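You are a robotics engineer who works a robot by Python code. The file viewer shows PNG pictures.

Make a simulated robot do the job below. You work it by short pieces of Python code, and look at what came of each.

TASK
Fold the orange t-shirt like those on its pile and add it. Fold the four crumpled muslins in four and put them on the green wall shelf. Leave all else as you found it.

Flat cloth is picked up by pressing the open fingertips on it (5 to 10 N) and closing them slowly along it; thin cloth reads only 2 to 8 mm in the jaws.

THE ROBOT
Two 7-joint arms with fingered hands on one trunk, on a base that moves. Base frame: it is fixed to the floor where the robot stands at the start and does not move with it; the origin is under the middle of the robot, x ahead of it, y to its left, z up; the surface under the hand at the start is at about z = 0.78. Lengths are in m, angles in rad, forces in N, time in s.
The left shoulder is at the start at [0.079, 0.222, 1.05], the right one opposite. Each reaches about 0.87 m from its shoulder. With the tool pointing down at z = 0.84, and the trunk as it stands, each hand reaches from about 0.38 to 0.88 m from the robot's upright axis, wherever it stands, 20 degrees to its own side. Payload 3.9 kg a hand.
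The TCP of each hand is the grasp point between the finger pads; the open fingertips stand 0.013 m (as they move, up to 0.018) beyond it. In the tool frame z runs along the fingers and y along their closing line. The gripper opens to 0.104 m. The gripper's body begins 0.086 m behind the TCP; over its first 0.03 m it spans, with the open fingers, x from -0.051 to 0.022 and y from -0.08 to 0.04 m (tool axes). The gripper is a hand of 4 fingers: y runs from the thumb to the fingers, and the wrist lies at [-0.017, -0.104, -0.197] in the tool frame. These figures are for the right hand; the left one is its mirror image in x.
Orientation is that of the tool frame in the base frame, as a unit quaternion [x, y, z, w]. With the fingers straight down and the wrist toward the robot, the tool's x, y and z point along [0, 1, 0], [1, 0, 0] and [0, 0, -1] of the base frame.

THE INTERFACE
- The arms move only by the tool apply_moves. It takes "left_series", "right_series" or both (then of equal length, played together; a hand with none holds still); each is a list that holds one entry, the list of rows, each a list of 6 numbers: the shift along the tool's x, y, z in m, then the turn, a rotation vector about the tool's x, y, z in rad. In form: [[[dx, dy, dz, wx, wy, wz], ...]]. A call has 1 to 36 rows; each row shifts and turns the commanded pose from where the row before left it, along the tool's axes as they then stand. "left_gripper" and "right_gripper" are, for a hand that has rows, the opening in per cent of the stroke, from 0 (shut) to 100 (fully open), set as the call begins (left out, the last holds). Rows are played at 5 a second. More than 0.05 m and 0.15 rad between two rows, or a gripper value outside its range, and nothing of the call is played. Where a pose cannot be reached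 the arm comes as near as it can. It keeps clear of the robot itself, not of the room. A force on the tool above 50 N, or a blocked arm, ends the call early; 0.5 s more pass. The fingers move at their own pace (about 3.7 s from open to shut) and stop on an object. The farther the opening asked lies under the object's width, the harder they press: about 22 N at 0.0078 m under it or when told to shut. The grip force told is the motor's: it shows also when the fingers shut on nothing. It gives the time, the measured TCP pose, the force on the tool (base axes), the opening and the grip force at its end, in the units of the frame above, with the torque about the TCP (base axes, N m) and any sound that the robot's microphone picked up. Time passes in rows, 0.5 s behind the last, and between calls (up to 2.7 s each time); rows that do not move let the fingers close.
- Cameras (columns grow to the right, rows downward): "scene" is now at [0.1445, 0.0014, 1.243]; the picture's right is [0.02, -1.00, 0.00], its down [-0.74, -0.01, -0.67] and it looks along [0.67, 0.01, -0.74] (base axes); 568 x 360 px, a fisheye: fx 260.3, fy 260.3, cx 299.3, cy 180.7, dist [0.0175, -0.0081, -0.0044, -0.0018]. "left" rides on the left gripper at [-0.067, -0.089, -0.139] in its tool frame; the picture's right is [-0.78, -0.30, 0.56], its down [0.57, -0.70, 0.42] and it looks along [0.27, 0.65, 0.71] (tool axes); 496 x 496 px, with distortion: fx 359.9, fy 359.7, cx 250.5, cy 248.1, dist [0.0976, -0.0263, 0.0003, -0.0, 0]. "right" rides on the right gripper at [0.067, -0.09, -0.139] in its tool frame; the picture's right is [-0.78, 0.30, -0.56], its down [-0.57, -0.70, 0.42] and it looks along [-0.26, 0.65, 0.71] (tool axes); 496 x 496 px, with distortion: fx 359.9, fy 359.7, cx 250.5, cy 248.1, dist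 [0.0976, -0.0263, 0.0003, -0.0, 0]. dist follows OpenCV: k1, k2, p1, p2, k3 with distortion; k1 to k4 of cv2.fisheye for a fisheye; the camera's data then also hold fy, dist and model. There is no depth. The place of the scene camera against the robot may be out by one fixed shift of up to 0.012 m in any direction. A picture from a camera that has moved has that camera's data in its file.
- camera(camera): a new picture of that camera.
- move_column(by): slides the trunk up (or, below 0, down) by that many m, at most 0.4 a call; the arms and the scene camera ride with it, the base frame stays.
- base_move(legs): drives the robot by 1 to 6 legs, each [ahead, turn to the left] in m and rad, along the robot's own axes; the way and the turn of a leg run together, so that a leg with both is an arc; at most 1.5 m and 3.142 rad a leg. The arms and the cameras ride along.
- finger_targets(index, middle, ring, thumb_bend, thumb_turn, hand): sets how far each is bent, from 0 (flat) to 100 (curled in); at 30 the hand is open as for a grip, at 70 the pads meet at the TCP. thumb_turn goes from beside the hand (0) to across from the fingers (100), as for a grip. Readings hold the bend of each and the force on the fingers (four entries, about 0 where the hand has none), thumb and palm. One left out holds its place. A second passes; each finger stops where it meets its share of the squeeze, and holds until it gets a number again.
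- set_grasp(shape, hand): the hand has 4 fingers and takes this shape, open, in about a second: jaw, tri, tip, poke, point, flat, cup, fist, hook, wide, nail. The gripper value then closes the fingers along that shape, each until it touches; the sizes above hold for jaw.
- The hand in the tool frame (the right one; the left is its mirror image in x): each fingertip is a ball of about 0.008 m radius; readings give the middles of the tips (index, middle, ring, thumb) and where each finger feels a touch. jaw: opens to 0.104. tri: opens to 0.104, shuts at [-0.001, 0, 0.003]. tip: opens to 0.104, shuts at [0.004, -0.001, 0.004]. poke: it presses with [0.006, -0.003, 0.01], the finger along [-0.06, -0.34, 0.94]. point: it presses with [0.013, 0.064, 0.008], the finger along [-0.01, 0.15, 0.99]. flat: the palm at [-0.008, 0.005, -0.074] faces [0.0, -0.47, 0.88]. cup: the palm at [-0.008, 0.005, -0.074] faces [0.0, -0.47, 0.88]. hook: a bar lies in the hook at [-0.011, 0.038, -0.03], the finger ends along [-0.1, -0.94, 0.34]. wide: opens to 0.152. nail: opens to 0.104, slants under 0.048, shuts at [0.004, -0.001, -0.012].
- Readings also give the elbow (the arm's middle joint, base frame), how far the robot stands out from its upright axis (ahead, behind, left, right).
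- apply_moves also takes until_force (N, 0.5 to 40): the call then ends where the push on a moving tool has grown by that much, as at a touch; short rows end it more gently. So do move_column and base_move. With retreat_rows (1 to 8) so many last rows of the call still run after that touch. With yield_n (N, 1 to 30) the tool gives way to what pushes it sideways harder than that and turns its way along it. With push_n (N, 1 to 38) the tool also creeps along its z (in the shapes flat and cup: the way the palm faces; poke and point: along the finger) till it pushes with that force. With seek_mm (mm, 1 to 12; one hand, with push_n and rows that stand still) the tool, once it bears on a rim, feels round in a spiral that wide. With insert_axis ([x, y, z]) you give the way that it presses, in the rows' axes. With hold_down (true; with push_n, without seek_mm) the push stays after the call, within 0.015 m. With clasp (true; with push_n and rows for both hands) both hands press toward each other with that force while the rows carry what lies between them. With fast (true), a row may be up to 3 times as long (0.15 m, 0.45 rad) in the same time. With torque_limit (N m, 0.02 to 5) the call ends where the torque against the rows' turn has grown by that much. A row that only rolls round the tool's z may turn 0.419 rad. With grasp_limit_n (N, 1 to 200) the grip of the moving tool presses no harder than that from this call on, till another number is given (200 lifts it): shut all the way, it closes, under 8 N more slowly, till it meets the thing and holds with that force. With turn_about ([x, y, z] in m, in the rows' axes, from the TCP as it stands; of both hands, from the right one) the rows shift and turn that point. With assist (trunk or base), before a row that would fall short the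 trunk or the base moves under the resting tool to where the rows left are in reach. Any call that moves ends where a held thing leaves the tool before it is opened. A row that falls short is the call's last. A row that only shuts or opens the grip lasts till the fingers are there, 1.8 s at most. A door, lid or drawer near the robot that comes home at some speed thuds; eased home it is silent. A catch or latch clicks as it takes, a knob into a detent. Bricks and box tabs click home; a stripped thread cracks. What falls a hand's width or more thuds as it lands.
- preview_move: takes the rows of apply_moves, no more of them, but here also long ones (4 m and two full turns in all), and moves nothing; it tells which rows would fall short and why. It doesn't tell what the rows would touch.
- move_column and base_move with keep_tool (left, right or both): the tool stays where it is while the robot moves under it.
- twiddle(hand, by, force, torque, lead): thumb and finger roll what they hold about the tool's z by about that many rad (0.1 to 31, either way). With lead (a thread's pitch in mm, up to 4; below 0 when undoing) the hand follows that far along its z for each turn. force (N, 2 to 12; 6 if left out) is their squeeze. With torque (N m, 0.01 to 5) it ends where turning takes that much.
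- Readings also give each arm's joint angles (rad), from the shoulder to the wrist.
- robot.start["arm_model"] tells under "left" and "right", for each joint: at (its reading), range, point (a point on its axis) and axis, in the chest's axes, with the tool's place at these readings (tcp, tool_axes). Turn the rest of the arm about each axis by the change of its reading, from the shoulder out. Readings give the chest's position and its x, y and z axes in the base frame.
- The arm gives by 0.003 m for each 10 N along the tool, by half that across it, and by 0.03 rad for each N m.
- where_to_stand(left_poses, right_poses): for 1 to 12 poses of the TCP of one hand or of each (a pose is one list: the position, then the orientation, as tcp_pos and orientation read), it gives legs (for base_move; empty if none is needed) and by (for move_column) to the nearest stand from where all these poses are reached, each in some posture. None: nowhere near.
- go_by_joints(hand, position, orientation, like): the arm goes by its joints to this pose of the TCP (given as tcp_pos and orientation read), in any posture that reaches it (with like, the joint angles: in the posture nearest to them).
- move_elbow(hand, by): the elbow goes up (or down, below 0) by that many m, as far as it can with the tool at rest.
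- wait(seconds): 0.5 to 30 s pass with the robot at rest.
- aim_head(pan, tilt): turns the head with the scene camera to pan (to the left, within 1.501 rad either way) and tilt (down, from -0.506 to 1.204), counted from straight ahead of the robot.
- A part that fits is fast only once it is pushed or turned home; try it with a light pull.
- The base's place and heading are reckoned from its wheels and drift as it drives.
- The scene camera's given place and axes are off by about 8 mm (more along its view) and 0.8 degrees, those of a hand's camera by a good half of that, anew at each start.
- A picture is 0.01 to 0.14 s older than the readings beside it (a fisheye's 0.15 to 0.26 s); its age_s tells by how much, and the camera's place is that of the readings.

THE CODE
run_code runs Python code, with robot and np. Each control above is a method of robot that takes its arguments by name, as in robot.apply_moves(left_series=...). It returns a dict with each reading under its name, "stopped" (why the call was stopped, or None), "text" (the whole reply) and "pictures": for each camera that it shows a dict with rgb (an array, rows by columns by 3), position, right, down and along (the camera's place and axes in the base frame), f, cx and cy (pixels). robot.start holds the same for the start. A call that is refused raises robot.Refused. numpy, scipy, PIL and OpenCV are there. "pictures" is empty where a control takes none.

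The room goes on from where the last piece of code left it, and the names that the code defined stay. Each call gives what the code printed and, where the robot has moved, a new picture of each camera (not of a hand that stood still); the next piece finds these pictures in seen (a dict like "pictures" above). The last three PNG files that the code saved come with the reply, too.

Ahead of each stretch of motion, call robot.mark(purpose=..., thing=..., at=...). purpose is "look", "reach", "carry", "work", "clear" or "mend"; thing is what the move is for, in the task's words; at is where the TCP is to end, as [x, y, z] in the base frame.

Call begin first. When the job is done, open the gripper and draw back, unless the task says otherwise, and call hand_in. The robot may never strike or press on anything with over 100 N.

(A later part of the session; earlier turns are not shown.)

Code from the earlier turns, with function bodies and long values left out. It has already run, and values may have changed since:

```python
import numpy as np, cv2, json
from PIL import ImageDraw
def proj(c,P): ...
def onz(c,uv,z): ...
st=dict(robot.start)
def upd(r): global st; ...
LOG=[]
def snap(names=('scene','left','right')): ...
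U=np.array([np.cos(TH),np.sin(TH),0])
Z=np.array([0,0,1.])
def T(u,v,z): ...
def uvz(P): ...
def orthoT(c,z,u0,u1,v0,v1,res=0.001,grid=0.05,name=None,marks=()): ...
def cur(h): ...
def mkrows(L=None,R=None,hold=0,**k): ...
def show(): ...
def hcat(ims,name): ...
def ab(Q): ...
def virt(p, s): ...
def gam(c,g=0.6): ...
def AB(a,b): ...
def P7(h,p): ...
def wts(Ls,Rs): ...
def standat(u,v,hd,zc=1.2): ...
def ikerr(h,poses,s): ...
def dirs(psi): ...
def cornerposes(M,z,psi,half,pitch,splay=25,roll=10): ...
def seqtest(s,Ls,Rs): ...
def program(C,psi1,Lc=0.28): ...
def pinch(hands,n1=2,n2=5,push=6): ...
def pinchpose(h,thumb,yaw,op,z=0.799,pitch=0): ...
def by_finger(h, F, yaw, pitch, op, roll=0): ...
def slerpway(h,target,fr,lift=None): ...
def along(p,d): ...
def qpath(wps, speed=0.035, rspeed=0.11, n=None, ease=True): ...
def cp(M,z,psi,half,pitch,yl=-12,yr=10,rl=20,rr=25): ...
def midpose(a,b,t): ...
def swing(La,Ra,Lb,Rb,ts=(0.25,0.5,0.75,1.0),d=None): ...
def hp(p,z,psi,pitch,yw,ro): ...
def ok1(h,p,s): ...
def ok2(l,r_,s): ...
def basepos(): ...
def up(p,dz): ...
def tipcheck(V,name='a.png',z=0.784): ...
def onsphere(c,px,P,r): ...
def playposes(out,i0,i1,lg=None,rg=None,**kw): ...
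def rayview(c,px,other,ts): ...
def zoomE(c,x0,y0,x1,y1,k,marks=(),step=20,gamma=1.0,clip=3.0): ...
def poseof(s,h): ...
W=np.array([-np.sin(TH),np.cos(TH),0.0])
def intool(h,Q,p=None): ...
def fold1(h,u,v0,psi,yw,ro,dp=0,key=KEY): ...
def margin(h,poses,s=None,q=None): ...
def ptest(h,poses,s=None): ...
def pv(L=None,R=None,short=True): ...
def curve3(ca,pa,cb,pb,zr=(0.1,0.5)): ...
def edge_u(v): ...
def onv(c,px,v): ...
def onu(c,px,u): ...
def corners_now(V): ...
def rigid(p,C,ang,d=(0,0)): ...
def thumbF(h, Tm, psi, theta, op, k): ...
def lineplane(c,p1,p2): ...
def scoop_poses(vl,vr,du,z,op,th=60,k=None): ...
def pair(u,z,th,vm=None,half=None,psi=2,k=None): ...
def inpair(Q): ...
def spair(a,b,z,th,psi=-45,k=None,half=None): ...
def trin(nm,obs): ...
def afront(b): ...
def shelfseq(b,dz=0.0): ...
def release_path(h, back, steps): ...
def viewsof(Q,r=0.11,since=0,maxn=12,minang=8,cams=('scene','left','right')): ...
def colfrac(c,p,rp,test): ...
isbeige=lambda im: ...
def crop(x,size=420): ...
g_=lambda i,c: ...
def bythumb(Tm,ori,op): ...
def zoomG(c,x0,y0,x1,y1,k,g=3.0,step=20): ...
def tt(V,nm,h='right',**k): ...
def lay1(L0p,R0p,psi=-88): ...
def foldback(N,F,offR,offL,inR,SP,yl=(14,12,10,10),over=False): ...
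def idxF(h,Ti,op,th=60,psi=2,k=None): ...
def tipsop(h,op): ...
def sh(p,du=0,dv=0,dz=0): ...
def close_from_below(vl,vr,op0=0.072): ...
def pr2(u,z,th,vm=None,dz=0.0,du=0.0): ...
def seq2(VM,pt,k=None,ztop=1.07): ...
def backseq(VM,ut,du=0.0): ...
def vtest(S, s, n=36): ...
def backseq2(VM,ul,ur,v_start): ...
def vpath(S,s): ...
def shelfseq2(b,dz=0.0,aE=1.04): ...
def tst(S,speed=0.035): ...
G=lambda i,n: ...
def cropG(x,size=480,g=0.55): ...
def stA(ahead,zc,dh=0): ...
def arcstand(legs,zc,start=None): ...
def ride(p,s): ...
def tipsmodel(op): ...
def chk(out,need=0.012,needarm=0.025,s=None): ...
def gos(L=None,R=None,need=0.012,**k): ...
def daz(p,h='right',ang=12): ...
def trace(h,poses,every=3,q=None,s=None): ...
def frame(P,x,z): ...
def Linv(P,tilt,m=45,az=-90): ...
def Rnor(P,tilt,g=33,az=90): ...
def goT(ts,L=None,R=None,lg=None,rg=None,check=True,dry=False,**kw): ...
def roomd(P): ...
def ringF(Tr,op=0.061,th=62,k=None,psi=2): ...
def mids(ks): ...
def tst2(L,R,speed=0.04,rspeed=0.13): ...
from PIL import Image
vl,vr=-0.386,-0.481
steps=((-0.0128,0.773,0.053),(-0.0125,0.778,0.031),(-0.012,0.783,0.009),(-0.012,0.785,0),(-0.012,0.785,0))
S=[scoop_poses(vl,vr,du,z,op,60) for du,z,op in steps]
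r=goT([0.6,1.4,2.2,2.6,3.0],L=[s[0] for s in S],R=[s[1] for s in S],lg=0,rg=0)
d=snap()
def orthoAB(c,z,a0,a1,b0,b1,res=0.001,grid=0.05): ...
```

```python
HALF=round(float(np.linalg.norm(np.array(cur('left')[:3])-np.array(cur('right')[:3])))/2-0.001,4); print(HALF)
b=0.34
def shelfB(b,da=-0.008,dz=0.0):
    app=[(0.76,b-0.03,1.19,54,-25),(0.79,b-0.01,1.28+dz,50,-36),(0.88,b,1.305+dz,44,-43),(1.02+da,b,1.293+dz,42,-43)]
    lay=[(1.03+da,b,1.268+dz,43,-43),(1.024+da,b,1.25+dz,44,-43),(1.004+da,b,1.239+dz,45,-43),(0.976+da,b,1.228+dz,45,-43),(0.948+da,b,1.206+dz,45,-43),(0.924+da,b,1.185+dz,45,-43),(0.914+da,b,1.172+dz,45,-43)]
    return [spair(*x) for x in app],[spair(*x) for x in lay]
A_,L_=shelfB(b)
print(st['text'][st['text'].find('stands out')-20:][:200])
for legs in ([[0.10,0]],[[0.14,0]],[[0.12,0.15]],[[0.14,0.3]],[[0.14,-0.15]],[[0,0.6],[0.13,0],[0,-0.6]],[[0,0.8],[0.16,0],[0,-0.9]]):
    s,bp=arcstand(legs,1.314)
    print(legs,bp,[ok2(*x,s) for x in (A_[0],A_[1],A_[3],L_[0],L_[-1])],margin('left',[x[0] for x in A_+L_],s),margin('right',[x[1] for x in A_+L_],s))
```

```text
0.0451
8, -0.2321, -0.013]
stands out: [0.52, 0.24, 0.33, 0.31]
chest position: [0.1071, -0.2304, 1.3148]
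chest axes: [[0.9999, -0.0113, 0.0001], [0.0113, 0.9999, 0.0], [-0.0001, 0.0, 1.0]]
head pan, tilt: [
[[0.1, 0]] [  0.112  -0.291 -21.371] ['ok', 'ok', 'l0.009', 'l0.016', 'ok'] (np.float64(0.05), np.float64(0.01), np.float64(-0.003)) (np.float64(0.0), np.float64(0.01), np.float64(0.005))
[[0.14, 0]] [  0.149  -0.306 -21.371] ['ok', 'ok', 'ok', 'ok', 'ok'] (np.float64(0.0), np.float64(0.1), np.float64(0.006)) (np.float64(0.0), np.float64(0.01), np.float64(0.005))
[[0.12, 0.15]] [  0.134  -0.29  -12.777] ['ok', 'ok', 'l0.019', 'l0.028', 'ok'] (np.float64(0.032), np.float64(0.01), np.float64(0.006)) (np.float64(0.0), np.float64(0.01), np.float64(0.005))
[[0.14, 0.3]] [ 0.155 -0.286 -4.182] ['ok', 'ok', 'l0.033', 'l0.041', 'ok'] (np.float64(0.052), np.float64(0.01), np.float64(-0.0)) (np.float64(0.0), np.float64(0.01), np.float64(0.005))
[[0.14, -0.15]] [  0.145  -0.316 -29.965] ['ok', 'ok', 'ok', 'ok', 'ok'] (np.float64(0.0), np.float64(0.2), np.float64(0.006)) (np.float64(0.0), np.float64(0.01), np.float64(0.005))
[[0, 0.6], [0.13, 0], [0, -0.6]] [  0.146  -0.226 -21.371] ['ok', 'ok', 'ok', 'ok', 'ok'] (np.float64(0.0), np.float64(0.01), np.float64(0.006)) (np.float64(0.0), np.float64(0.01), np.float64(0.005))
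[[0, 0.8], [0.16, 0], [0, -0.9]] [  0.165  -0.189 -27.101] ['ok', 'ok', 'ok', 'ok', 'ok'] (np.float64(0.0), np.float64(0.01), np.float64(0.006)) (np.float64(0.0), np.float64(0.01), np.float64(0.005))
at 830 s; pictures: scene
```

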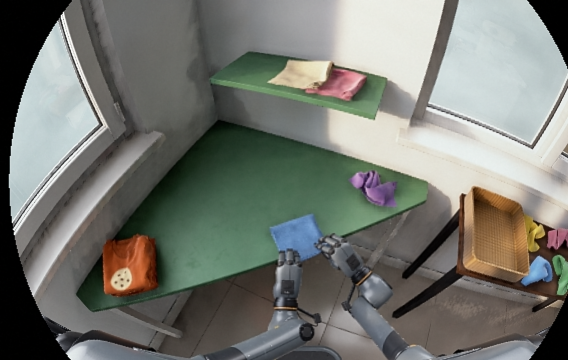

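```python
print([np.round(uvz(onz(d['scene'],np.array([[298.,346.]]),z)[0]),3) for z in(0.15,0.25,0.35)])
print('legs',[np.round(uvz(onz(d['scene'],np.array([p]),z)[0]),3) for p,z in(([178.,335.],0.0),([368.,270.],0.0))])
s15,bp=arcstand([[0.15,0]],1.314); print(bp)
A_,L_=shelfB(0.34)
tgt=(virt(A_[0][0],s15),virt(A_[0][1],s15)); print(np.round(tgt,3))
S=[pair(0.456,0.835,58,vm=-0.433,psi=2),pair(0.49,0.905,55,vm=-0.42,psi=0),pair(0.55,1.04,54,vm=-0.35,psi=-12),tgt]
print(tst(S,0.04))
robot.mark(purpose='carry',thing='blue muslin',at=list(T(*AB(0.906,0.34),1.172)))
r=gos(L=[s[0] for s in S],R=[s[1] for s in S],speed=0.035,need=0.0)
print(r['stopped']); show(); d=snap()
```

```text
[array([ 0.236, -0.338,  0.15 ]), array([ 0.229, -0.335,  0.25 ]), array([ 0.223, -0.332,  0.35 ])]
legs [array([0.485, 0.304, 0.   ]), array([ 0.515, -0.903,  0.   ])]
[  0.159  -0.31  -21.371]
[[  0.636  -0.22    1.191 -50.949  55.688   4.419]
 [  0.598  -0.302   1.191  -7.741  55.753   2.926]]
['every row is in reach']
None
left [  0.6337  -0.2218   1.1918 -51.0658  56.0016   4.1985] F [0.0, -4.5, 0.0] open 0.0 grip 22.1 ff [0.0, 0.0, 0.0, 0.0, 0.0, 0.0] elb [0.26  0.202 1.285] q [-0.304, 1.461, 0.164, 2.299, 2.478, 0.178, -1.105]
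right [ 0.5977 -0.2987  1.1898 -7.3918 55.46    2.6011] F [1.4, 4.1, 0.1] open 0.0 grip 22.0 ff [0.0, 0.1, 0.1, 0.0, 0.2, 0.1] elb [ 0.197 -0.578  1.11 ] q [0.707, 0.218, -0.871, 2.0, 2.583, 1.171, -2.112]
clock 834.9 chest [0.1075, -0.2302, 1.3149] base [0.1078, -0.2321, -0.014]
at 835 s; pictures: scene, right, left
```

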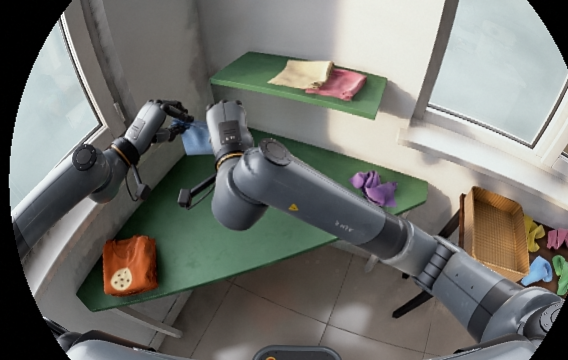

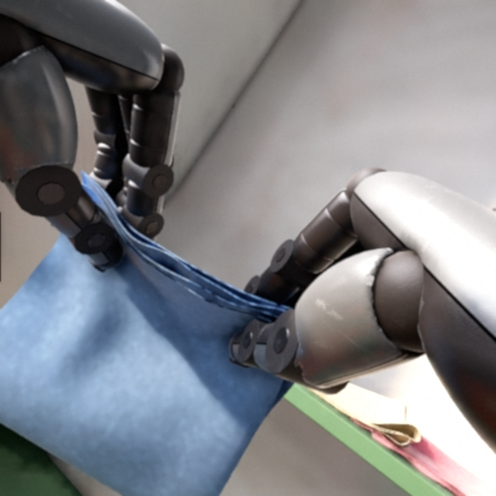

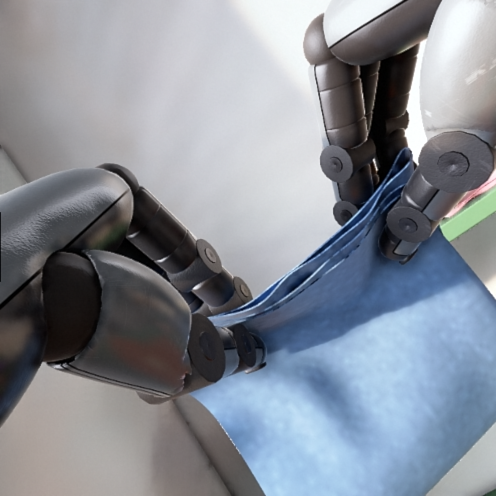

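```python
HALF=0.0415
r=upd(robot.base_move(legs=[[0.15,0]])); print(r['stopped'],basepos()); show()
b=0.34
app=[(0.785,b-0.012,1.275,50,-36),(0.87,b,1.305,45,-43),(1.014,b,1.29,42,-43)]
lay=[(1.018,b,1.264,43,-43),(1.008,b,1.247,44,-43),(0.985,b,1.237,45,-43),(0.957,b,1.218,45,-43),(0.93,b,1.19,45,-43),(0.915,b,1.174,45,-43)]
A_=[spair(*x) for x in app]; L_=[spair(*x) for x in lay]
print(tst(A_+L_,0.04))
a,out=mkrows([x[0] for x in A_+L_],[x[1] for x in A_+L_]); print(chk(out,0.012))
d=snap()
```

```text
None [  0.161  -0.308 -21.658]
left [  0.7739  -0.2797   1.1909 -51.3108  55.8796   4.2101] F [0.2, -4.7, 0.3] open 0.0 grip 22.3 ff [0.0, 0.1, 0.0, 0.0, 0.0, 0.0] elb [0.4   0.146 1.285] q [-0.304, 1.461, 0.164, 2.299, 2.478, 0.178, -1.107]
right [ 0.7377 -0.3567  1.1887 -7.6494 55.4158  2.5533] F [1.4, 4.1, 0.4] open 0.0 grip 21.6 ff [0.0, 0.1, 0.0, 0.0, 0.0, 0.0] elb [ 0.333 -0.633  1.11 ] q [0.707, 0.22, -0.871, 2.0, 2.583, 1.171, -2.112]
clock 837.5 chest [0.2579, -0.2321, 1.3149] base [0.259, -0.2313, -0.018]
['every row is in reach']
[('left', 'shelf', 0.007, 'thumb', 16), ('right', 'shelf', 0.007, 'thumb', 16)]
at 838 s; pictures: scene, right, left
```

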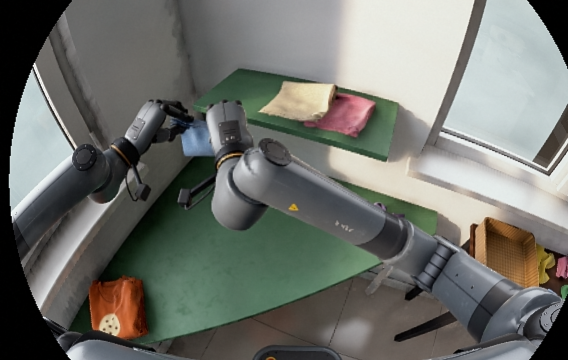

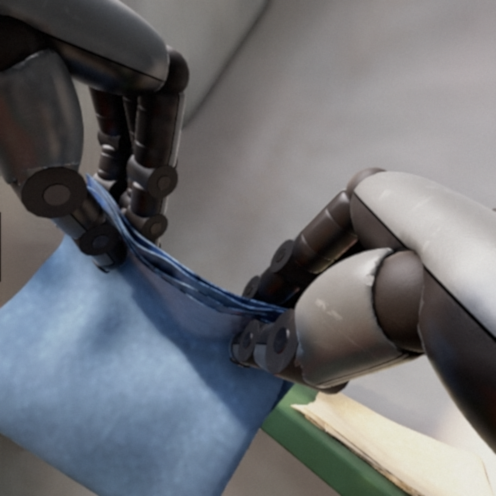

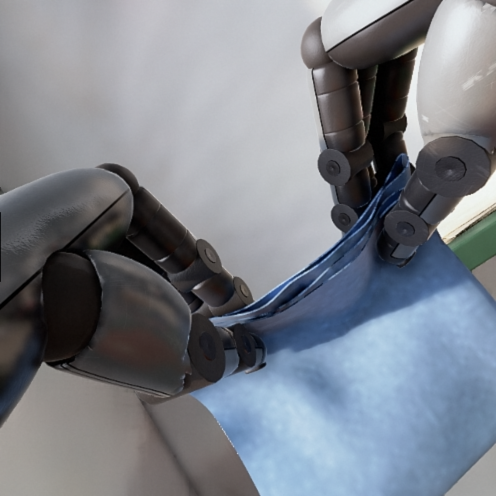

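```python
orthoAB(d['scene'],1.152,0.8,1.15,-0.12,0.5,res=0.0006).save('/tmp/o.png')
r=gos(L=[x[0] for x in A_],R=[x[1] for x in A_],speed=0.03)
print(r['stopped']); show(); d=snap()
orthoAB(d['scene'],1.152,0.8,1.15,-0.12,0.5,res=0.0006).save('/tmp/o2.png')
```

```text
None
left [  0.9833  -0.4457   1.2915 -63.7669  45.2475  -2.5569] F [0.8, 0.3, 0.3] open 0.0 grip 21.5 ff [0.0, 0.1, 0.1, 0.1, 0.0, 0.1] elb [ 0.605 -0.082  1.298] q [1.183, 0.864, -0.634, 1.07, 2.007, -0.651, -0.735]
right [  0.9266  -0.5064   1.2914 -29.7846  44.2535   7.8524] F [0.4, 0.0, -0.1] open 0.0 grip 22.0 ff [0.0, 0.0, 0.1, 0.1, 0.1, 0.1] elb [ 0.431 -0.585  1.231] q [1.201, 0.028, -0.337, 1.164, 2.78, 1.063, -2.274]
clock 844.1 chest [0.2554, -0.2319, 1.3145] base [0.2589, -0.2313, -0.018]
at 844 s; pictures: scene, right, left, o.png, o2.png
```

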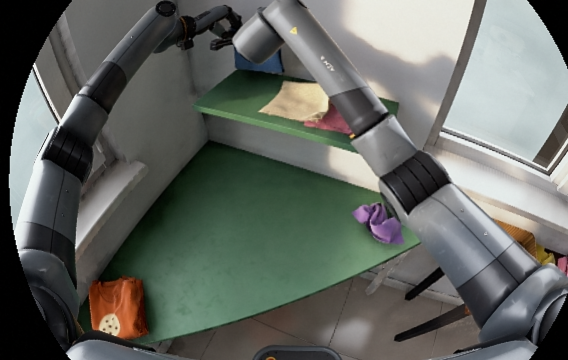

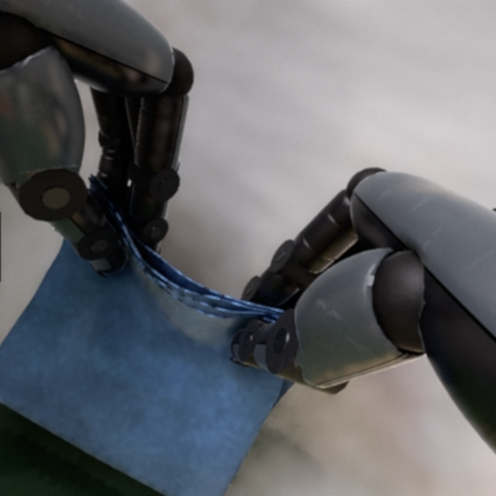

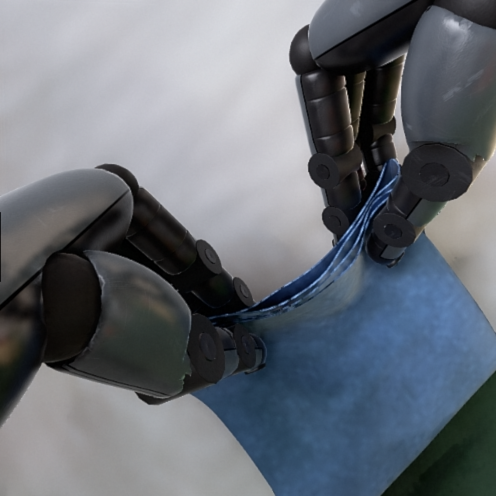

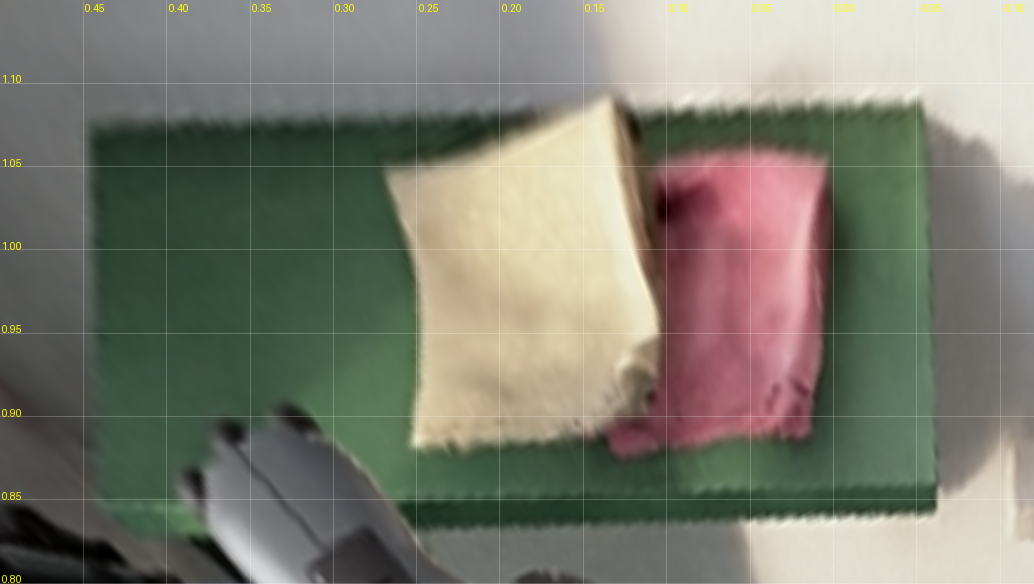

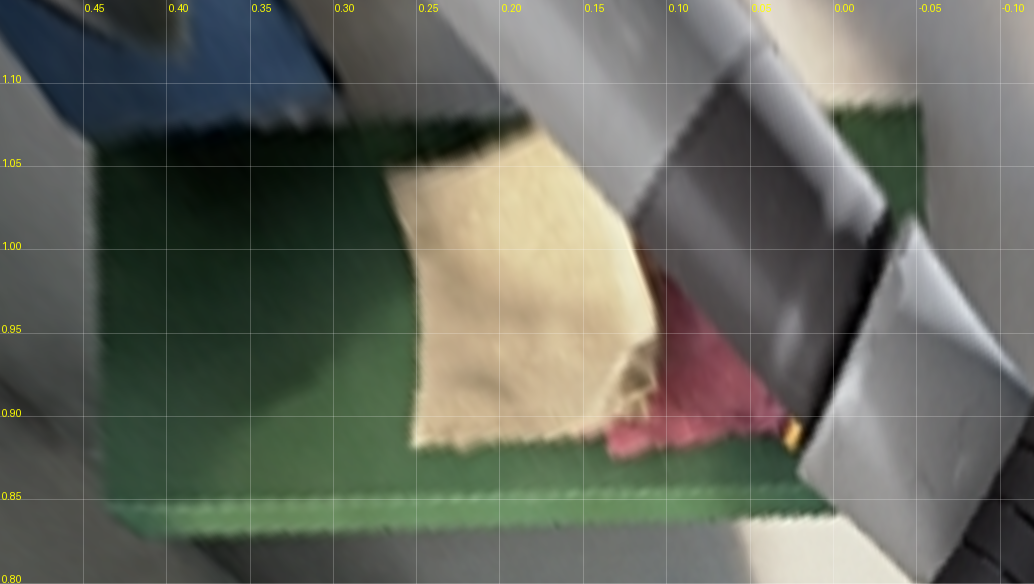

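```python
zoomE(d['scene'],210,30,310,100,8,step=10).save('/tmp/a.png')
for Q,e in curve3(d['right'],[(10,409),(60,436),(110,464),(155,490)],d['scene'],[(233,69),(245,70),(260,71),(272,72),(283,72.5)]): print(np.round(Q,3),np.round(ab(Q),3),round(e,1))
for Q,e in curve3(d['left'],[(490,376),(450,418),(410,462),(385,491)],d['scene'],[(233,69),(245,70),(260,71),(272,72),(283,72.5)]): print(np.round(Q,3),np.round(ab(Q),3),round(e,1))
print([np.round(ab(cur(h)),3) for h in('left','right')])
```

```text
[ 0.988 -0.446  1.181] [1.014 0.384] 0.0
[ 0.97  -0.47   1.181] [1.018 0.354] 0.0
[ 0.951 -0.494  1.183] [1.021 0.323] 0.0
[ 0.933 -0.516  1.184] [1.024 0.295] 0.0
[ 0.926 -0.53   1.183] [1.03 0.28] 0.0
[ 0.947 -0.505  1.181] [1.027 0.313] 0.0
[ 0.966 -0.478  1.181] [1.021 0.345] 0.0
[ 0.977 -0.461  1.181] [1.017 0.365] 0.0
[array([1.01, 0.38]), array([1.013, 0.297])]
at 844 s; pictures: a.png
```

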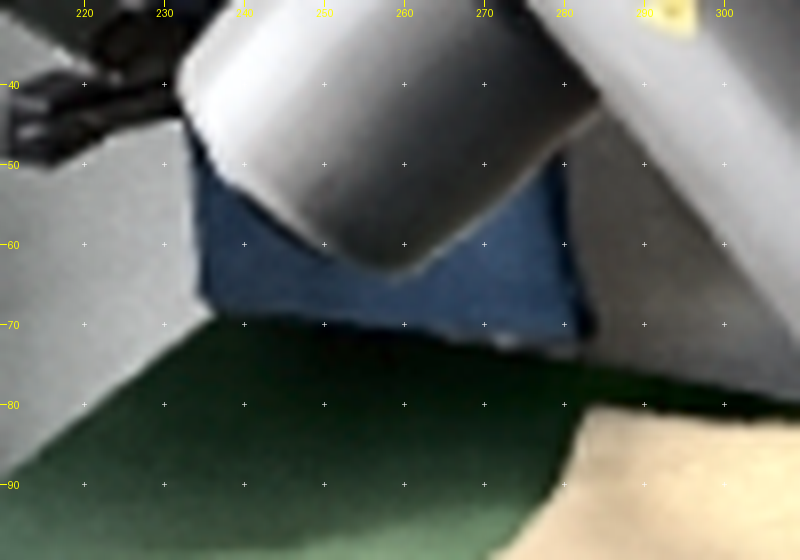

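```python
b=0.344
lay=[(1.022,b,1.264,43,-43),(1.011,b,1.247,44,-43),(0.986,b,1.234,45,-43),(0.956,b,1.213,45,-43),(0.928,b,1.188,45,-43),(0.912,b,1.173,45,-43)]
L_=[spair(*x) for x in lay]
r=gos(L=[x[0] for x in L_],R=[x[1] for x in L_],speed=0.015,need=0.003)
print(r['stopped']); show(); d=snap()
orthoAB(d['scene'],1.155,0.8,1.15,-0.12,0.5,res=0.0006).save('/tmp/o2.png')
```

```text
None
left [  0.9159  -0.3702   1.1742 -64.0888  46.9529  -1.948 ] F [1.2, -0.2, 0.9] open 0.0 grip 22.1 ff [0.1, 0.1, 0.1, 0.0, 0.0, 0.0] elb [0.546 0.021 1.227] q [0.672, 1.058, -0.461, 1.513, 2.152, -0.496, -0.908]
right [  0.86    -0.4316   1.1727 -28.7291  46.876    7.0558] F [0.8, 0.1, 0.2] open 0.0 grip 21.8 ff [0.0, 0.0, 0.1, 0.1, 0.1, 0.0] elb [ 0.383 -0.571  1.143] q [0.873, -0.03, -0.609, 1.447, 2.515, 1.157, -2.077]
clock 847.7 chest [0.2556, -0.2322, 1.3147] base [0.2589, -0.2313, -0.018]
at 848 s; pictures: scene, right, left, o2.png
```

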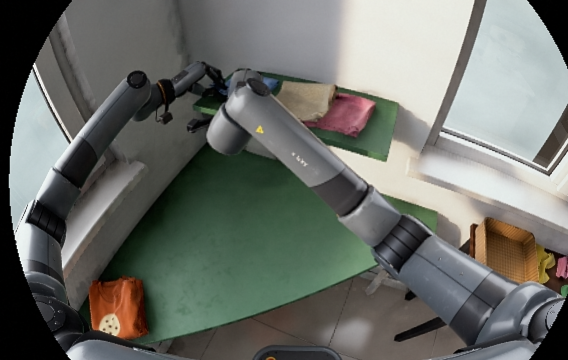

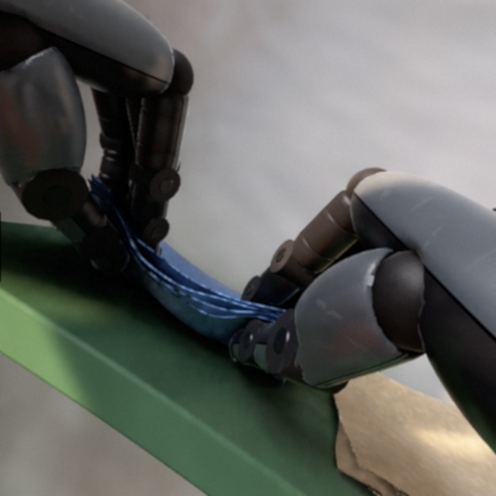

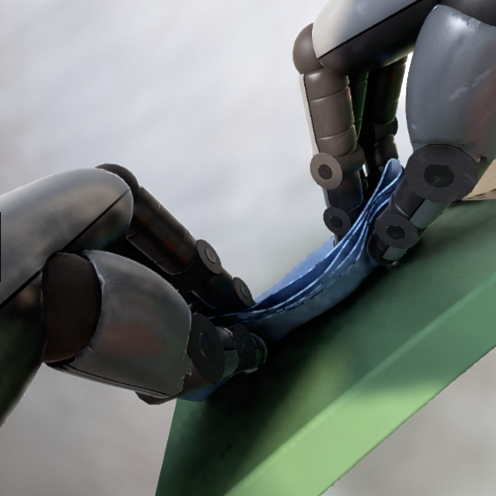

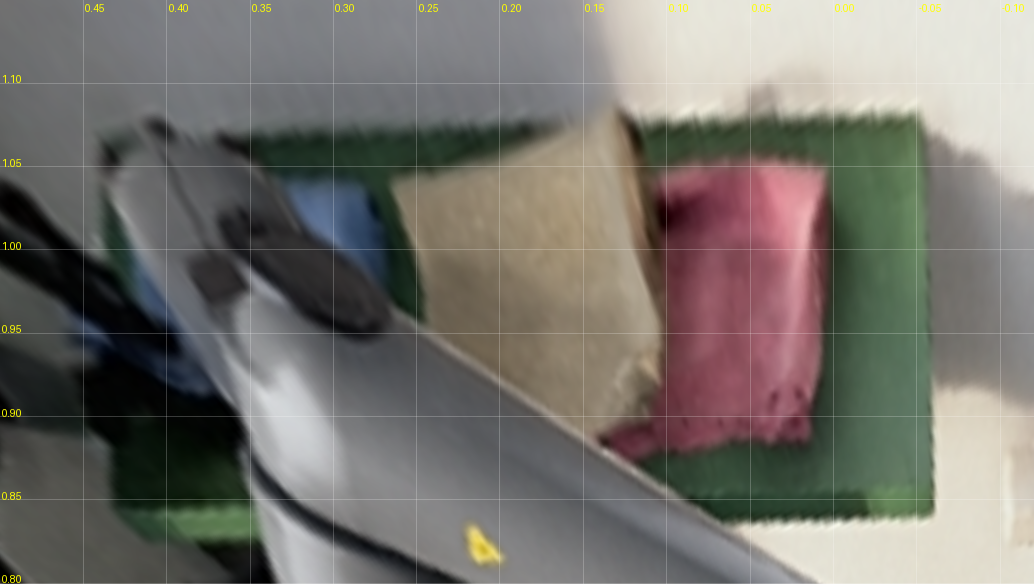

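```python
steps=[(0.004,0.0,0.009),(0.022,0.0,0.026),(0.05,0.003,0.034),(0.10,0.012,0.034)]
Lr=release_path('left',-dirs(-43)[0],steps); Rr=release_path('right',-dirs(-43)[0],steps)
out=goT([0.4,1,1.6,2.2],L=Lr,R=Rr,dry=True); print(chk(out,0.0))
robot.mark(purpose='clear',thing='blue muslin',at=list(T(*Rr[-1][:3])))
r=goT([0.4,1,1.6,2.2],L=Lr,R=Rr,lg=33,rg=33)
print(r['stopped']); show(); d=snap()
orthoAB(d['scene'],1.155,0.8,1.15,-0.12,0.5,res=0.0006).save('/tmp/o2.png')
```

```text
['every row is in reach']
[]
None
left [  0.8471  -0.3123   1.1991 -64.4095  46.6973  -1.708 ] F [0.9, 0.1, 0.4] open 0.0348 grip 0.0 ff [0.1, 0.1, 0.1, 0.0, 0.0, 0.0] elb [0.488 0.094 1.258] q [0.365, 1.328, -0.251, 1.84, 2.309, -0.429, -0.887]
right [  0.7961  -0.3691   1.1974 -28.868   47.0485   7.1338] F [-0.1, -0.4, -0.5] open 0.0345 grip 0.2 ff [0.1, 0.0, 0.0, 0.0, 0.0, 0.0] elb [ 0.39  -0.571  1.15 ] q [0.922, -0.012, -0.787, 1.639, 2.553, 1.443, -2.04]
clock 851.6 chest [0.2556, -0.2322, 1.3141] base [0.2589, -0.2313, -0.018]
at 852 s; pictures: scene, right, left, o2.png
```

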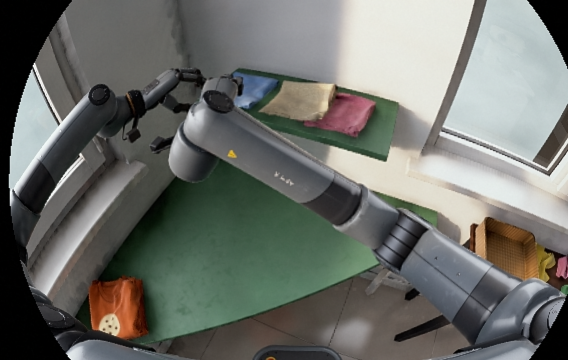

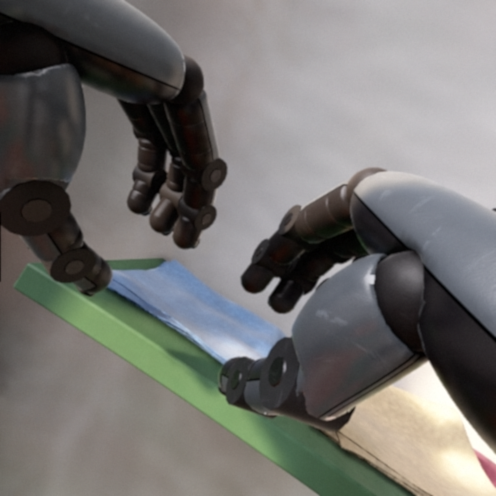

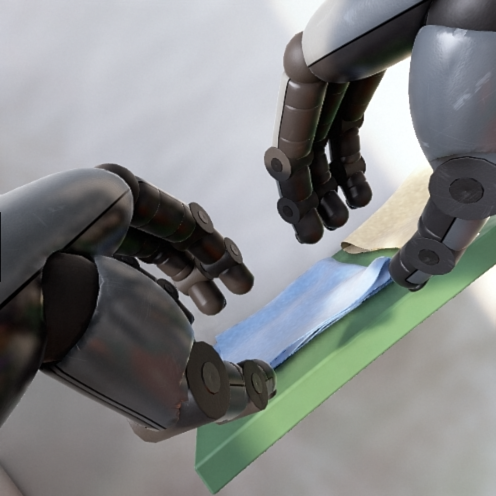

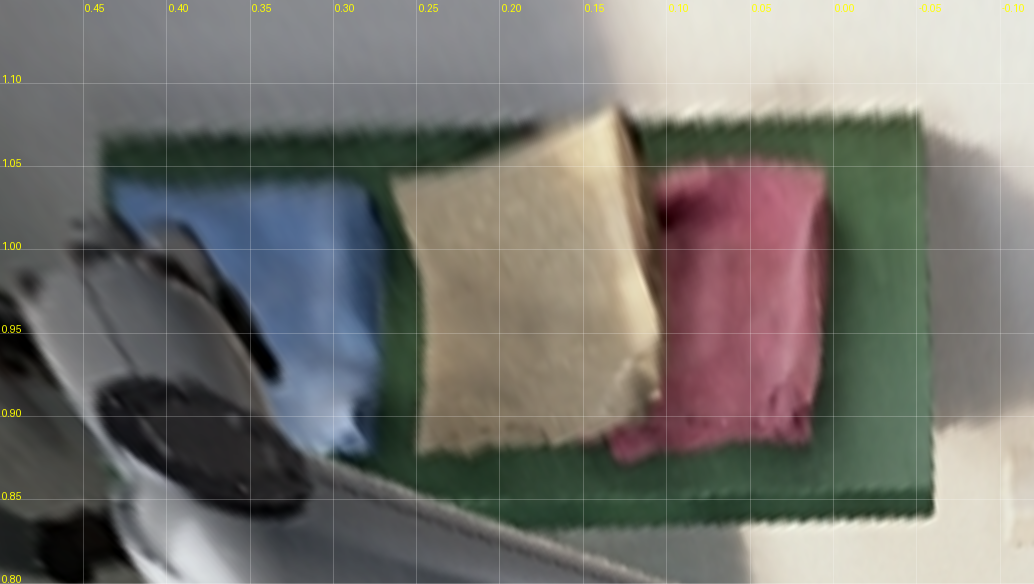

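```python
V=viewsof((0.58,-0.76,0.80),r=0.11)
print(len(LOG),len(V))
hv=[x for x in V if x[1]!='scene']
def purplefrac(x):
    c=LOG[x[0]][x[1]]; p,rp=x[3],x[4]; H_,W_=c['rgb'].shape[:2]
    a=c['rgb'][int(max(p[1]-rp,0)):int(min(p[1]+rp,H_)),int(max(p[0]-rp,0)):int(min(p[0]+rp,W_))].astype(int)
    m=(a[...,2]>a[...,1]+18)&(a[...,0]>a[...,1]+12); return m.sum()
L_=[(x[0],x[1],round(x[2],2),np.round(uvz(LOG[x[0]][x[1]]['position']),2).tolist(),int(purplefrac(x))) for x in V]
for l in sorted(L_,key=lambda l:-l[4])[:40]: print(l)
```

```text
242 297
(121, 'left', np.float64(0.42), [0.6, -0.36, 0.94], 20333)
(120, 'left', np.float64(0.42), [0.6, -0.36, 0.94], 20321)
(123, 'left', np.float64(0.58), [0.61, -0.27, 1.1], 11883)
(118, 'left', np.float64(0.72), [0.58, -0.14, 1.16], 8637)
(119, 'left', np.float64(0.72), [0.58, -0.14, 1.16], 8542)
(126, 'left', np.float64(0.58), [0.58, -0.18, 0.85], 8016)
(72, 'right', np.float64(0.38), [0.52, -0.42, 0.94], 7964)
(71, 'right', np.float64(0.38), [0.52, -0.42, 0.95], 7675)
(79, 'right', np.float64(0.45), [0.34, -0.39, 0.91], 7499)
(125, 'left', np.float64(0.58), [0.58, -0.18, 0.85], 7114)
(127, 'left', np.float64(0.61), [0.58, -0.15, 0.86], 6793)
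(41, 'left', np.float64(0.63), [0.47, -0.15, 0.92], 4684)
(218, 'left', np.float64(0.52), [0.59, -0.25, 0.87], 4412)
(122, 'right', np.float64(0.44), [0.36, -0.4, 0.9], 4238)
(162, 'left', np.float64(0.58), [0.64, -0.19, 0.87], 3970)
(163, 'left', np.float64(0.6), [0.64, -0.17, 0.87], 3761)
(195, 'left', np.float64(0.72), [0.46, -0.1, 1.06], 3408)
(219, 'left', np.float64(0.59), [0.59, -0.18, 0.89], 3373)
(118, 'right', np.float64(0.75), [0.34, -0.14, 1.14], 3266)
(216, 'right', np.float64(0.71), [0.34, -0.18, 1.13], 3242)
(119, 'right', np.float64(0.75), [0.34, -0.14, 1.14], 3202)
(123, 'right', np.float64(0.61), [0.35, -0.26, 1.07], 3170)
(160, 'right', np.float64(0.76), [0.33, -0.13, 1.14], 3072)
(215, 'right', np.float64(0.71), [0.34, -0.18, 1.13], 3049)
(120, 'right', np.float64(0.47), [0.35, -0.36, 0.9], 2610)
(200, 'left', np.float64(0.73), [0.53, -0.21, 1.28], 2563)
(193, 'left', np.float64(0.81), [0.49, -0.03, 1.14], 2527)
(194, 'left', np.float64(0.81), [0.49, -0.03, 1.14], 2500)
(156, 'left', np.float64(0.8), [0.49, -0.01, 1.05], 2470)
(121, 'right', np.float64(0.47), [0.35, -0.36, 0.9], 2464)
(155, 'left', np.float64(0.8), [0.49, -0.01, 1.05], 2455)
(199, 'left', np.float64(0.73), [0.53, -0.21, 1.28], 2393)
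(100, 'left', np.float64(0.8), [0.52, -0.0, 1.05], 2331)
(99, 'left', np.float64(0.8), [0.52, -0.0, 1.05], 2309)
(192, 'left', np.float64(0.74), [0.48, -0.08, 1.09], 2264)
(191, 'left', np.float64(0.74), [0.48, -0.08, 1.09], 2245)
(127, 'right', np.float64(0.61), [0.28, -0.23, 0.81], 2215)
(47, 'left', np.float64(0.66), [0.46, -0.11, 0.89], 2177)
(69, 'right', np.float64(0.39), [0.48, -0.41, 0.94], 2092)
(124, 'right', np.float64(0.45), [0.36, -0.38, 0.91], 2068)
at 852 s; pictures: none, as the robot has not moved
```

```python
V=viewsof((0.58,-0.76,0.80),r=0.13)
D={(x[0],x[1]):x for x in V}
print([(x[0],x[1],round(x[2],2),int(purplefrac(x))) for x in V if x[0]>=128 and x[1]!='scene' and purplefrac(x)>800])
print([(x[0],round(x[2],2),np.round(uvz(LOG[x[0]]['scene']['position']),2).tolist(),int(purplefrac(x))) for x in V if x[1]=='scene' and purplefrac(x)>950][:60])
def sheet(keys,name,size=480,cols=3,f=crop):
    ims=[f(D[k],size) for k in keys if k in D]; rows=(len(ims)+cols-1)//cols
    o=Image.new('RGB',(cols*size,rows*size))
    for i,im in enumerate(ims): o.paste(im,((i%cols)*size,(i//cols)*size))
    o.save(name)
sheet([(218,'left'),(162,'left'),(195,'left'),(216,'right'),(200,'left'),(160,'right')],'/tmp/a.png')
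sheet([(121,'left'),(72,'right'),(79,'right'),(126,'left'),(123,'right'),(238,'scene')],'/tmp/b.png')
```

```text
[(219, 'left', np.float64(0.59), 3373), (218, 'left', np.float64(0.52), 4412), (216, 'right', np.float64(0.71), 3251), (215, 'right', np.float64(0.71), 3057), (200, 'left', np.float64(0.73), 2600), (199, 'left', np.float64(0.73), 2394), (194, 'left', np.float64(0.81), 2500), (193, 'left', np.float64(0.81), 2527), (192, 'left', np.float64(0.74), 2264), (191, 'left', np.float64(0.74), 2245), (163, 'left', np.float64(0.6), 3761), (162, 'left', np.float64(0.58), 3970), (161, 'right', np.float64(0.48), 1347), (160, 'right', np.float64(0.76), 3115), (156, 'left', np.float64(0.8), 2473), (155, 'left', np.float64(0.8), 2458), (153, 'left', np.float64(0.82), 937), (152, 'left', np.float64(0.82), 837), (151, 'left', np.float64(0.82), 864), (150, 'left', np.float64(0.82), 1855)]
[(239, np.float64(0.86), [0.29, -0.35, 1.51], 1120), (222, np.float64(0.86), [0.15, -0.3, 1.38], 1085), (221, np.float64(0.86), [0.15, -0.3, 1.38], 1083), (220, np.float64(0.86), [0.15, -0.3, 1.38], 1087), (219, np.float64(0.86), [0.15, -0.3, 1.38], 1038), (218, np.float64(0.86), [0.15, -0.3, 1.38], 1027), (217, np.float64(0.86), [0.15, -0.3, 1.38], 969), (214, np.float64(0.86), [0.15, -0.3, 1.38], 1085), (213, np.float64(0.86), [0.15, -0.3, 1.38], 1084), (212, np.float64(0.86), [0.15, -0.3, 1.38], 1088), (211, np.float64(0.86), [0.15, -0.3, 1.38], 1078), (210, np.float64(0.86), [0.15, -0.3, 1.38], 1083), (209, np.float64(0.86), [0.15, -0.3, 1.38], 1084), (208, np.float64(0.86), [0.15, -0.3, 1.38], 1057), (198, np.float64(0.86), [0.15, -0.3, 1.38], 1063), (197, np.float64(0.86), [0.15, -0.3, 1.38], 1041), (196, np.float64(0.86), [0.15, -0.3, 1.38], 1034), (195, np.float64(0.86), [0.15, -0.3, 1.38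], 1031), (194, np.float64(0.86), [0.15, -0.3, 1.38], 1057), (193, np.float64(0.86), [0.15, -0.3, 1.38], 1051), (192, np.float64(0.86), [0.15, -0.3, 1.38], 1053), (191, np.float64(0.86), [0.15, -0.3, 1.38], 1052), (189, np.float64(0.82), [0.33, -0.24, 1.38], 1327), (184, np.float64(0.82), [0.33, -0.24, 1.38], 1334), (182, np.float64(0.9), [0.25, -0.31, 1.51], 1068), (180, np.float64(0.9), [0.25, -0.31, 1.5], 1072), (168, np.float64(0.87), [0.16, -0.27, 1.38], 1053), (167, np.float64(0.87), [0.16, -0.27, 1.38], 1053), (166, np.float64(0.87), [0.16, -0.27, 1.38], 1048), (165, np.float64(0.87), [0.16, -0.27, 1.38], 1047), (164, np.float64(0.87), [0.16, -0.27, 1.38], 1056), (163, np.float64(0.87), [0.16, -0.27, 1.38], 1002), (162, np.float64(0.87), [0.16, -0.27, 1.38], 994), (161, np.float64(0.87), [0.16, -0.27, 1.38], 964), (159, np.float64(0.87), [0.16, -0.27, 1.38], 963), (157, np.float64(0.87), [0.16, -0.27, 1.38], 983), (156, np.float64(0.87), [0.16, -0.27, 1.38], 999), (155, np.float64(0.87), [0.16, -0.27, 1.38], 996), (154, np.float64(0.87), [0.16, -0.27, 1.38], 986), (153, np.float64(0.87), [0.16, -0.27, 1.38], 992), (145, np.float64(0.94), [0.25, -0.31, 1.55], 1006), (144, np.float64(0.93), [0.25, -0.31, 1.55], 984), (142, np.float64(0.88), [0.15, -0.27, 1.39], 1041), (141, np.float64(0.88), [0.15, -0.27, 1.39], 1047), (140, np.float64(0.88), [0.15, -0.27, 1.39], 1044), (139, np.float64(0.88), [0.15, -0.27, 1.39], 1045), (134, np.float64(0.88), [0.15, -0.27, 1.39], 1041), (133, np.float64(0.88), [0.15, -0.27, 1.39], 1043), (132, np.float64(0.88), [0.15, -0.27, 1.39], 1040), (131, np.float64(0.88), [0.15, -0.27, 1.39], 1035), (130, np.float64(0.88), [0.15, -0.27, 1.39], 979), (129, np.float64(0.88), [0.15, -0.27, 1.39], 981), (128, np.float64(0.88), [0.15, -0.27, 1.39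], 989), (127, np.float64(0.88), [0.16, -0.27, 1.39], 1041), (126, np.float64(0.88), [0.15, -0.27, 1.39], 1042), (125, np.float64(0.88), [0.15, -0.27, 1.39], 1038), (124, np.float64(0.88), [0.15, -0.27, 1.39], 974), (122, np.float64(0.88), [0.15, -0.27, 1.39], 975), (121, np.float64(0.88), [0.15, -0.27, 1.39], 975), (120, np.float64(0.88), [0.15, -0.27, 1.39], 976)]
at 852 s; pictures: a.png, b.png
```

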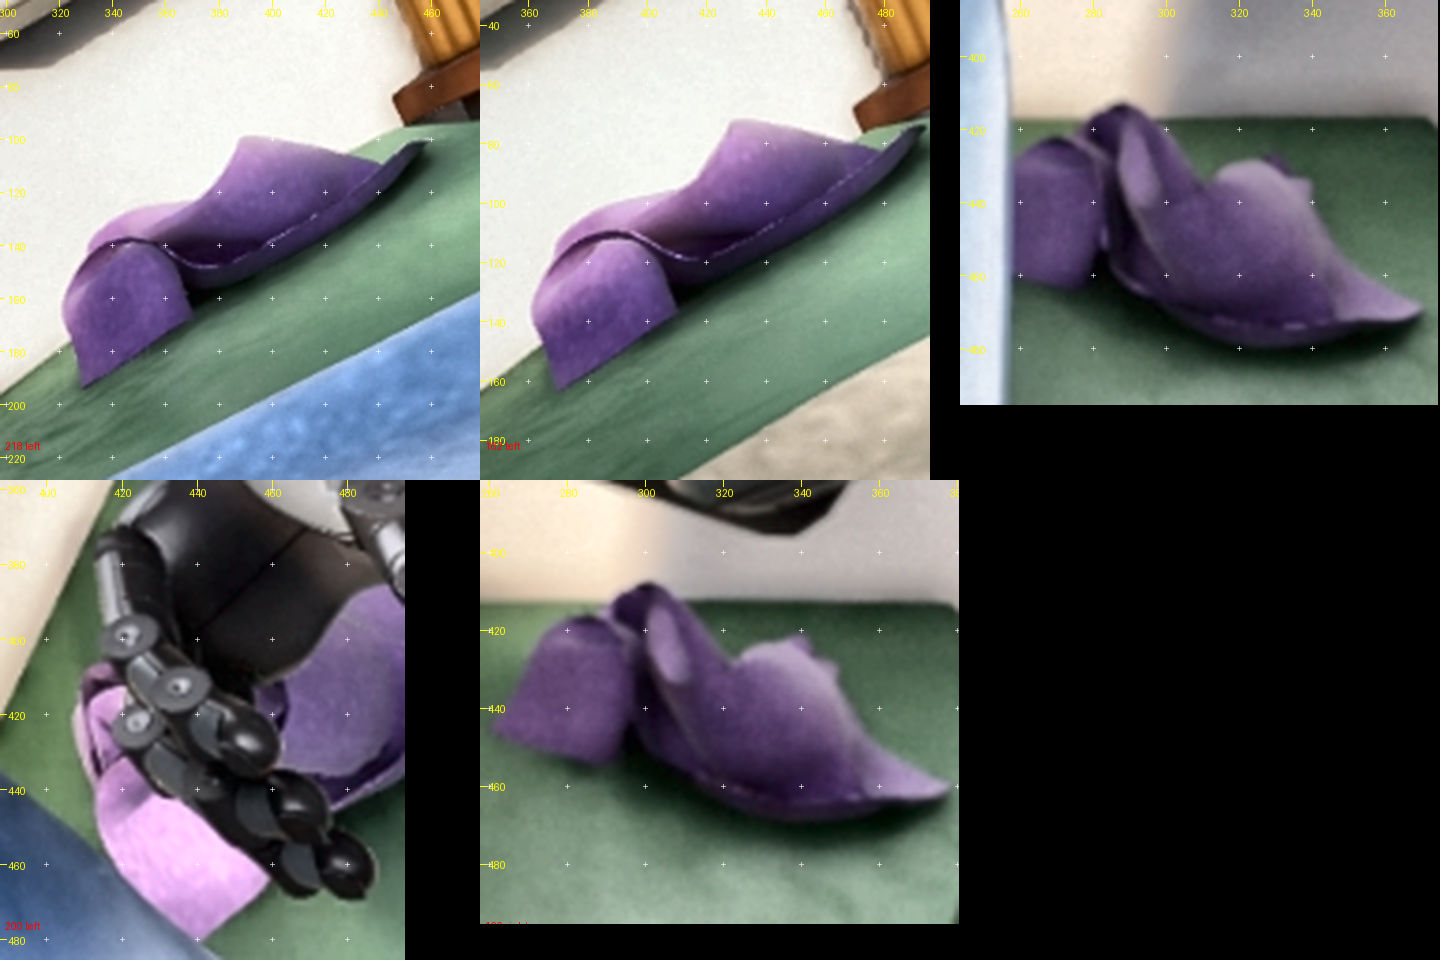

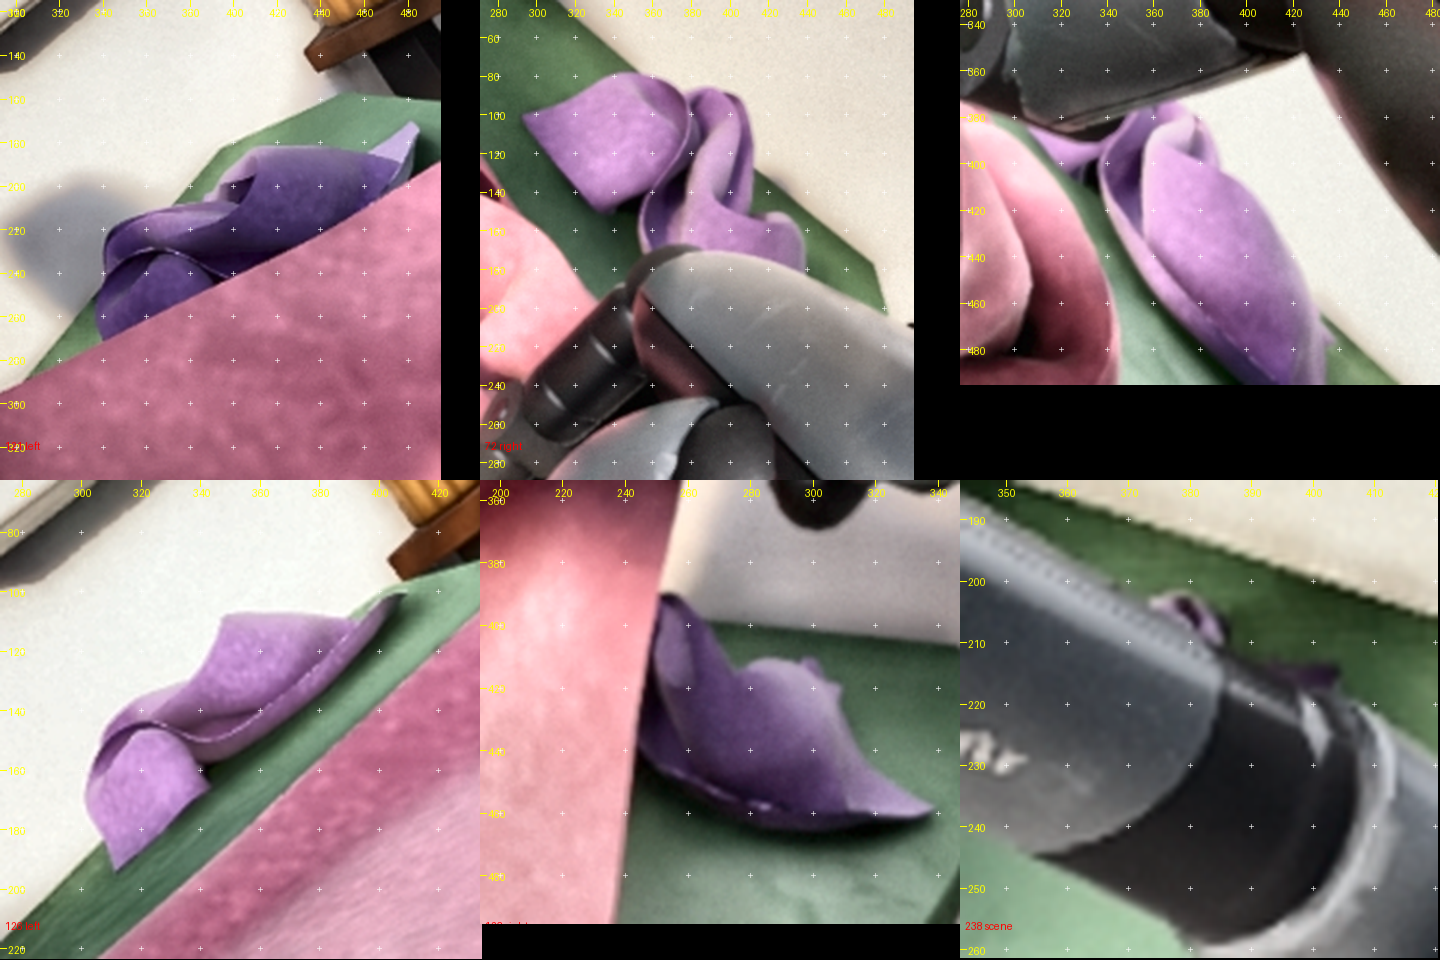

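```python
G_=lambda i,n:LOG[i][n]
Ctip=trin('tip',[(G_(218,'left'),(457.5,101)),(G_(162,'left'),(493,74)),(G_(216,'right'),(369,470)),(G_(160,'right'),(377,461)),(G_(121,'left'),(483,171)),(G_(126,'left'),(408,101)),(G_(123,'right'),(338,459))])
Cfl=trin('flat corner',[(G_(218,'left'),(329,193)),(G_(162,'left'),(371,163)),(G_(160,'right'),(261,445)),(G_(126,'left'),(312,194)),(G_(72,'right'),(293,101)),(G_(200,'left'),(440,480))])
V2=viewsof(tuple(Ctip),r=0.055); D={(x[0],x[1]):x for x in V2}
print([(x[0],x[1],round(x[2],2),int(purplefrac(x))) for x in V2 if x[1]!='scene' and purplefrac(x)>100])
sheet([(218,'left'),(121,'left'),(126,'left'),(123,'right'),(216,'right'),(189,'scene')],'/tmp/a.png',f=cropG)
hcat([zoomE(LOG[189]['scene'],*(np.round(proj(LOG[189]['scene'],T(0.58,-0.76,0.8))).astype(int)[[0,1,0,1]]+[-45,-40,45,40]),7,step=10),zoomE(LOG[239]['scene'],335,185,425,265,7,step=10)],'/tmp/b.png')
orthoT(LOG[189]['scene'],0.80,0.42,0.74,-0.95,-0.6,res=0.0005,name='/tmp/o.png')
```

```text
tip [ 0.491 -0.793  0.796] ab [ 0.907 -0.214] [[4.0, -2.9], [1.6, -0.4], [1.3, 0.3], [-0.7, 0.4], [-5.2, 2.4], [0.4, 0.5], [-1.5, -1.9]]
flat corner [ 0.659 -0.688  0.789] ab [ 0.952 -0.021] [[4.5, -3.0], [2.6, -2.5], [-0.2, 3.4], [1.4, -1.4], [8.6, 3.3], [-11.1, 8.7]]
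[(219, 'left', np.float64(0.63), 186), (218, 'left', np.float64(0.56), 208), (217, 'right', np.float64(0.43), 541), (216, 'right', np.float64(0.72), 289), (215, 'right', np.float64(0.72), 276), (209, 'left', np.float64(0.69), 188), (208, 'left', np.float64(0.79), 408), (198, 'left', np.float64(0.78), 217), (192, 'left', np.float64(0.77), 307), (191, 'left', np.float64(0.77), 302), (190, 'left', np.float64(0.77), 318), (161, 'right', np.float64(0.47), 315), (160, 'right', np.float64(0.77), 278), (156, 'left', np.float64(0.83), 184), (155, 'left', np.float64(0.83), 183), (154, 'left', np.float64(0.85), 173), (153, 'left', np.float64(0.85), 191), (150, 'left', np.float64(0.85), 190), (127, 'left', np.float64(0.65), 682), (126, 'left', np.float64(0.62), 871), (125, 'left', np.float64(0.62), 848), (124, 'right', np.float64(0.45), 599), (123, 'right', np.float64(0.61), 493), (122, 'right', np.float64(0.43), 672), (121, 'right', np.float64(0.47), 468), (120, 'right', np.float64(0.47), 475), (119, 'left', np.float64(0.75), 1955), (119, 'right', np.float64(0.75), 284), (118, 'left', np.float64(0.75), 1967), (118, 'right', np.float64(0.75), 293), (102, 'left', np.float64(0.72), 321), (101, 'left', np.float64(0.72), 289), (100, 'left', np.float64(0.83), 169), (99, 'left', np.float64(0.83), 163), (70, 'right', np.float64(0.44), 261), (68, 'right', np.float64(0.45), 112), (47, 'left', np.float64(0.69), 186), (42, 'left', np.float64(0.71), 546), (41, 'left', np.float64(0.66), 441)]
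at 852 s; pictures: a.png, b.png, o.png
```

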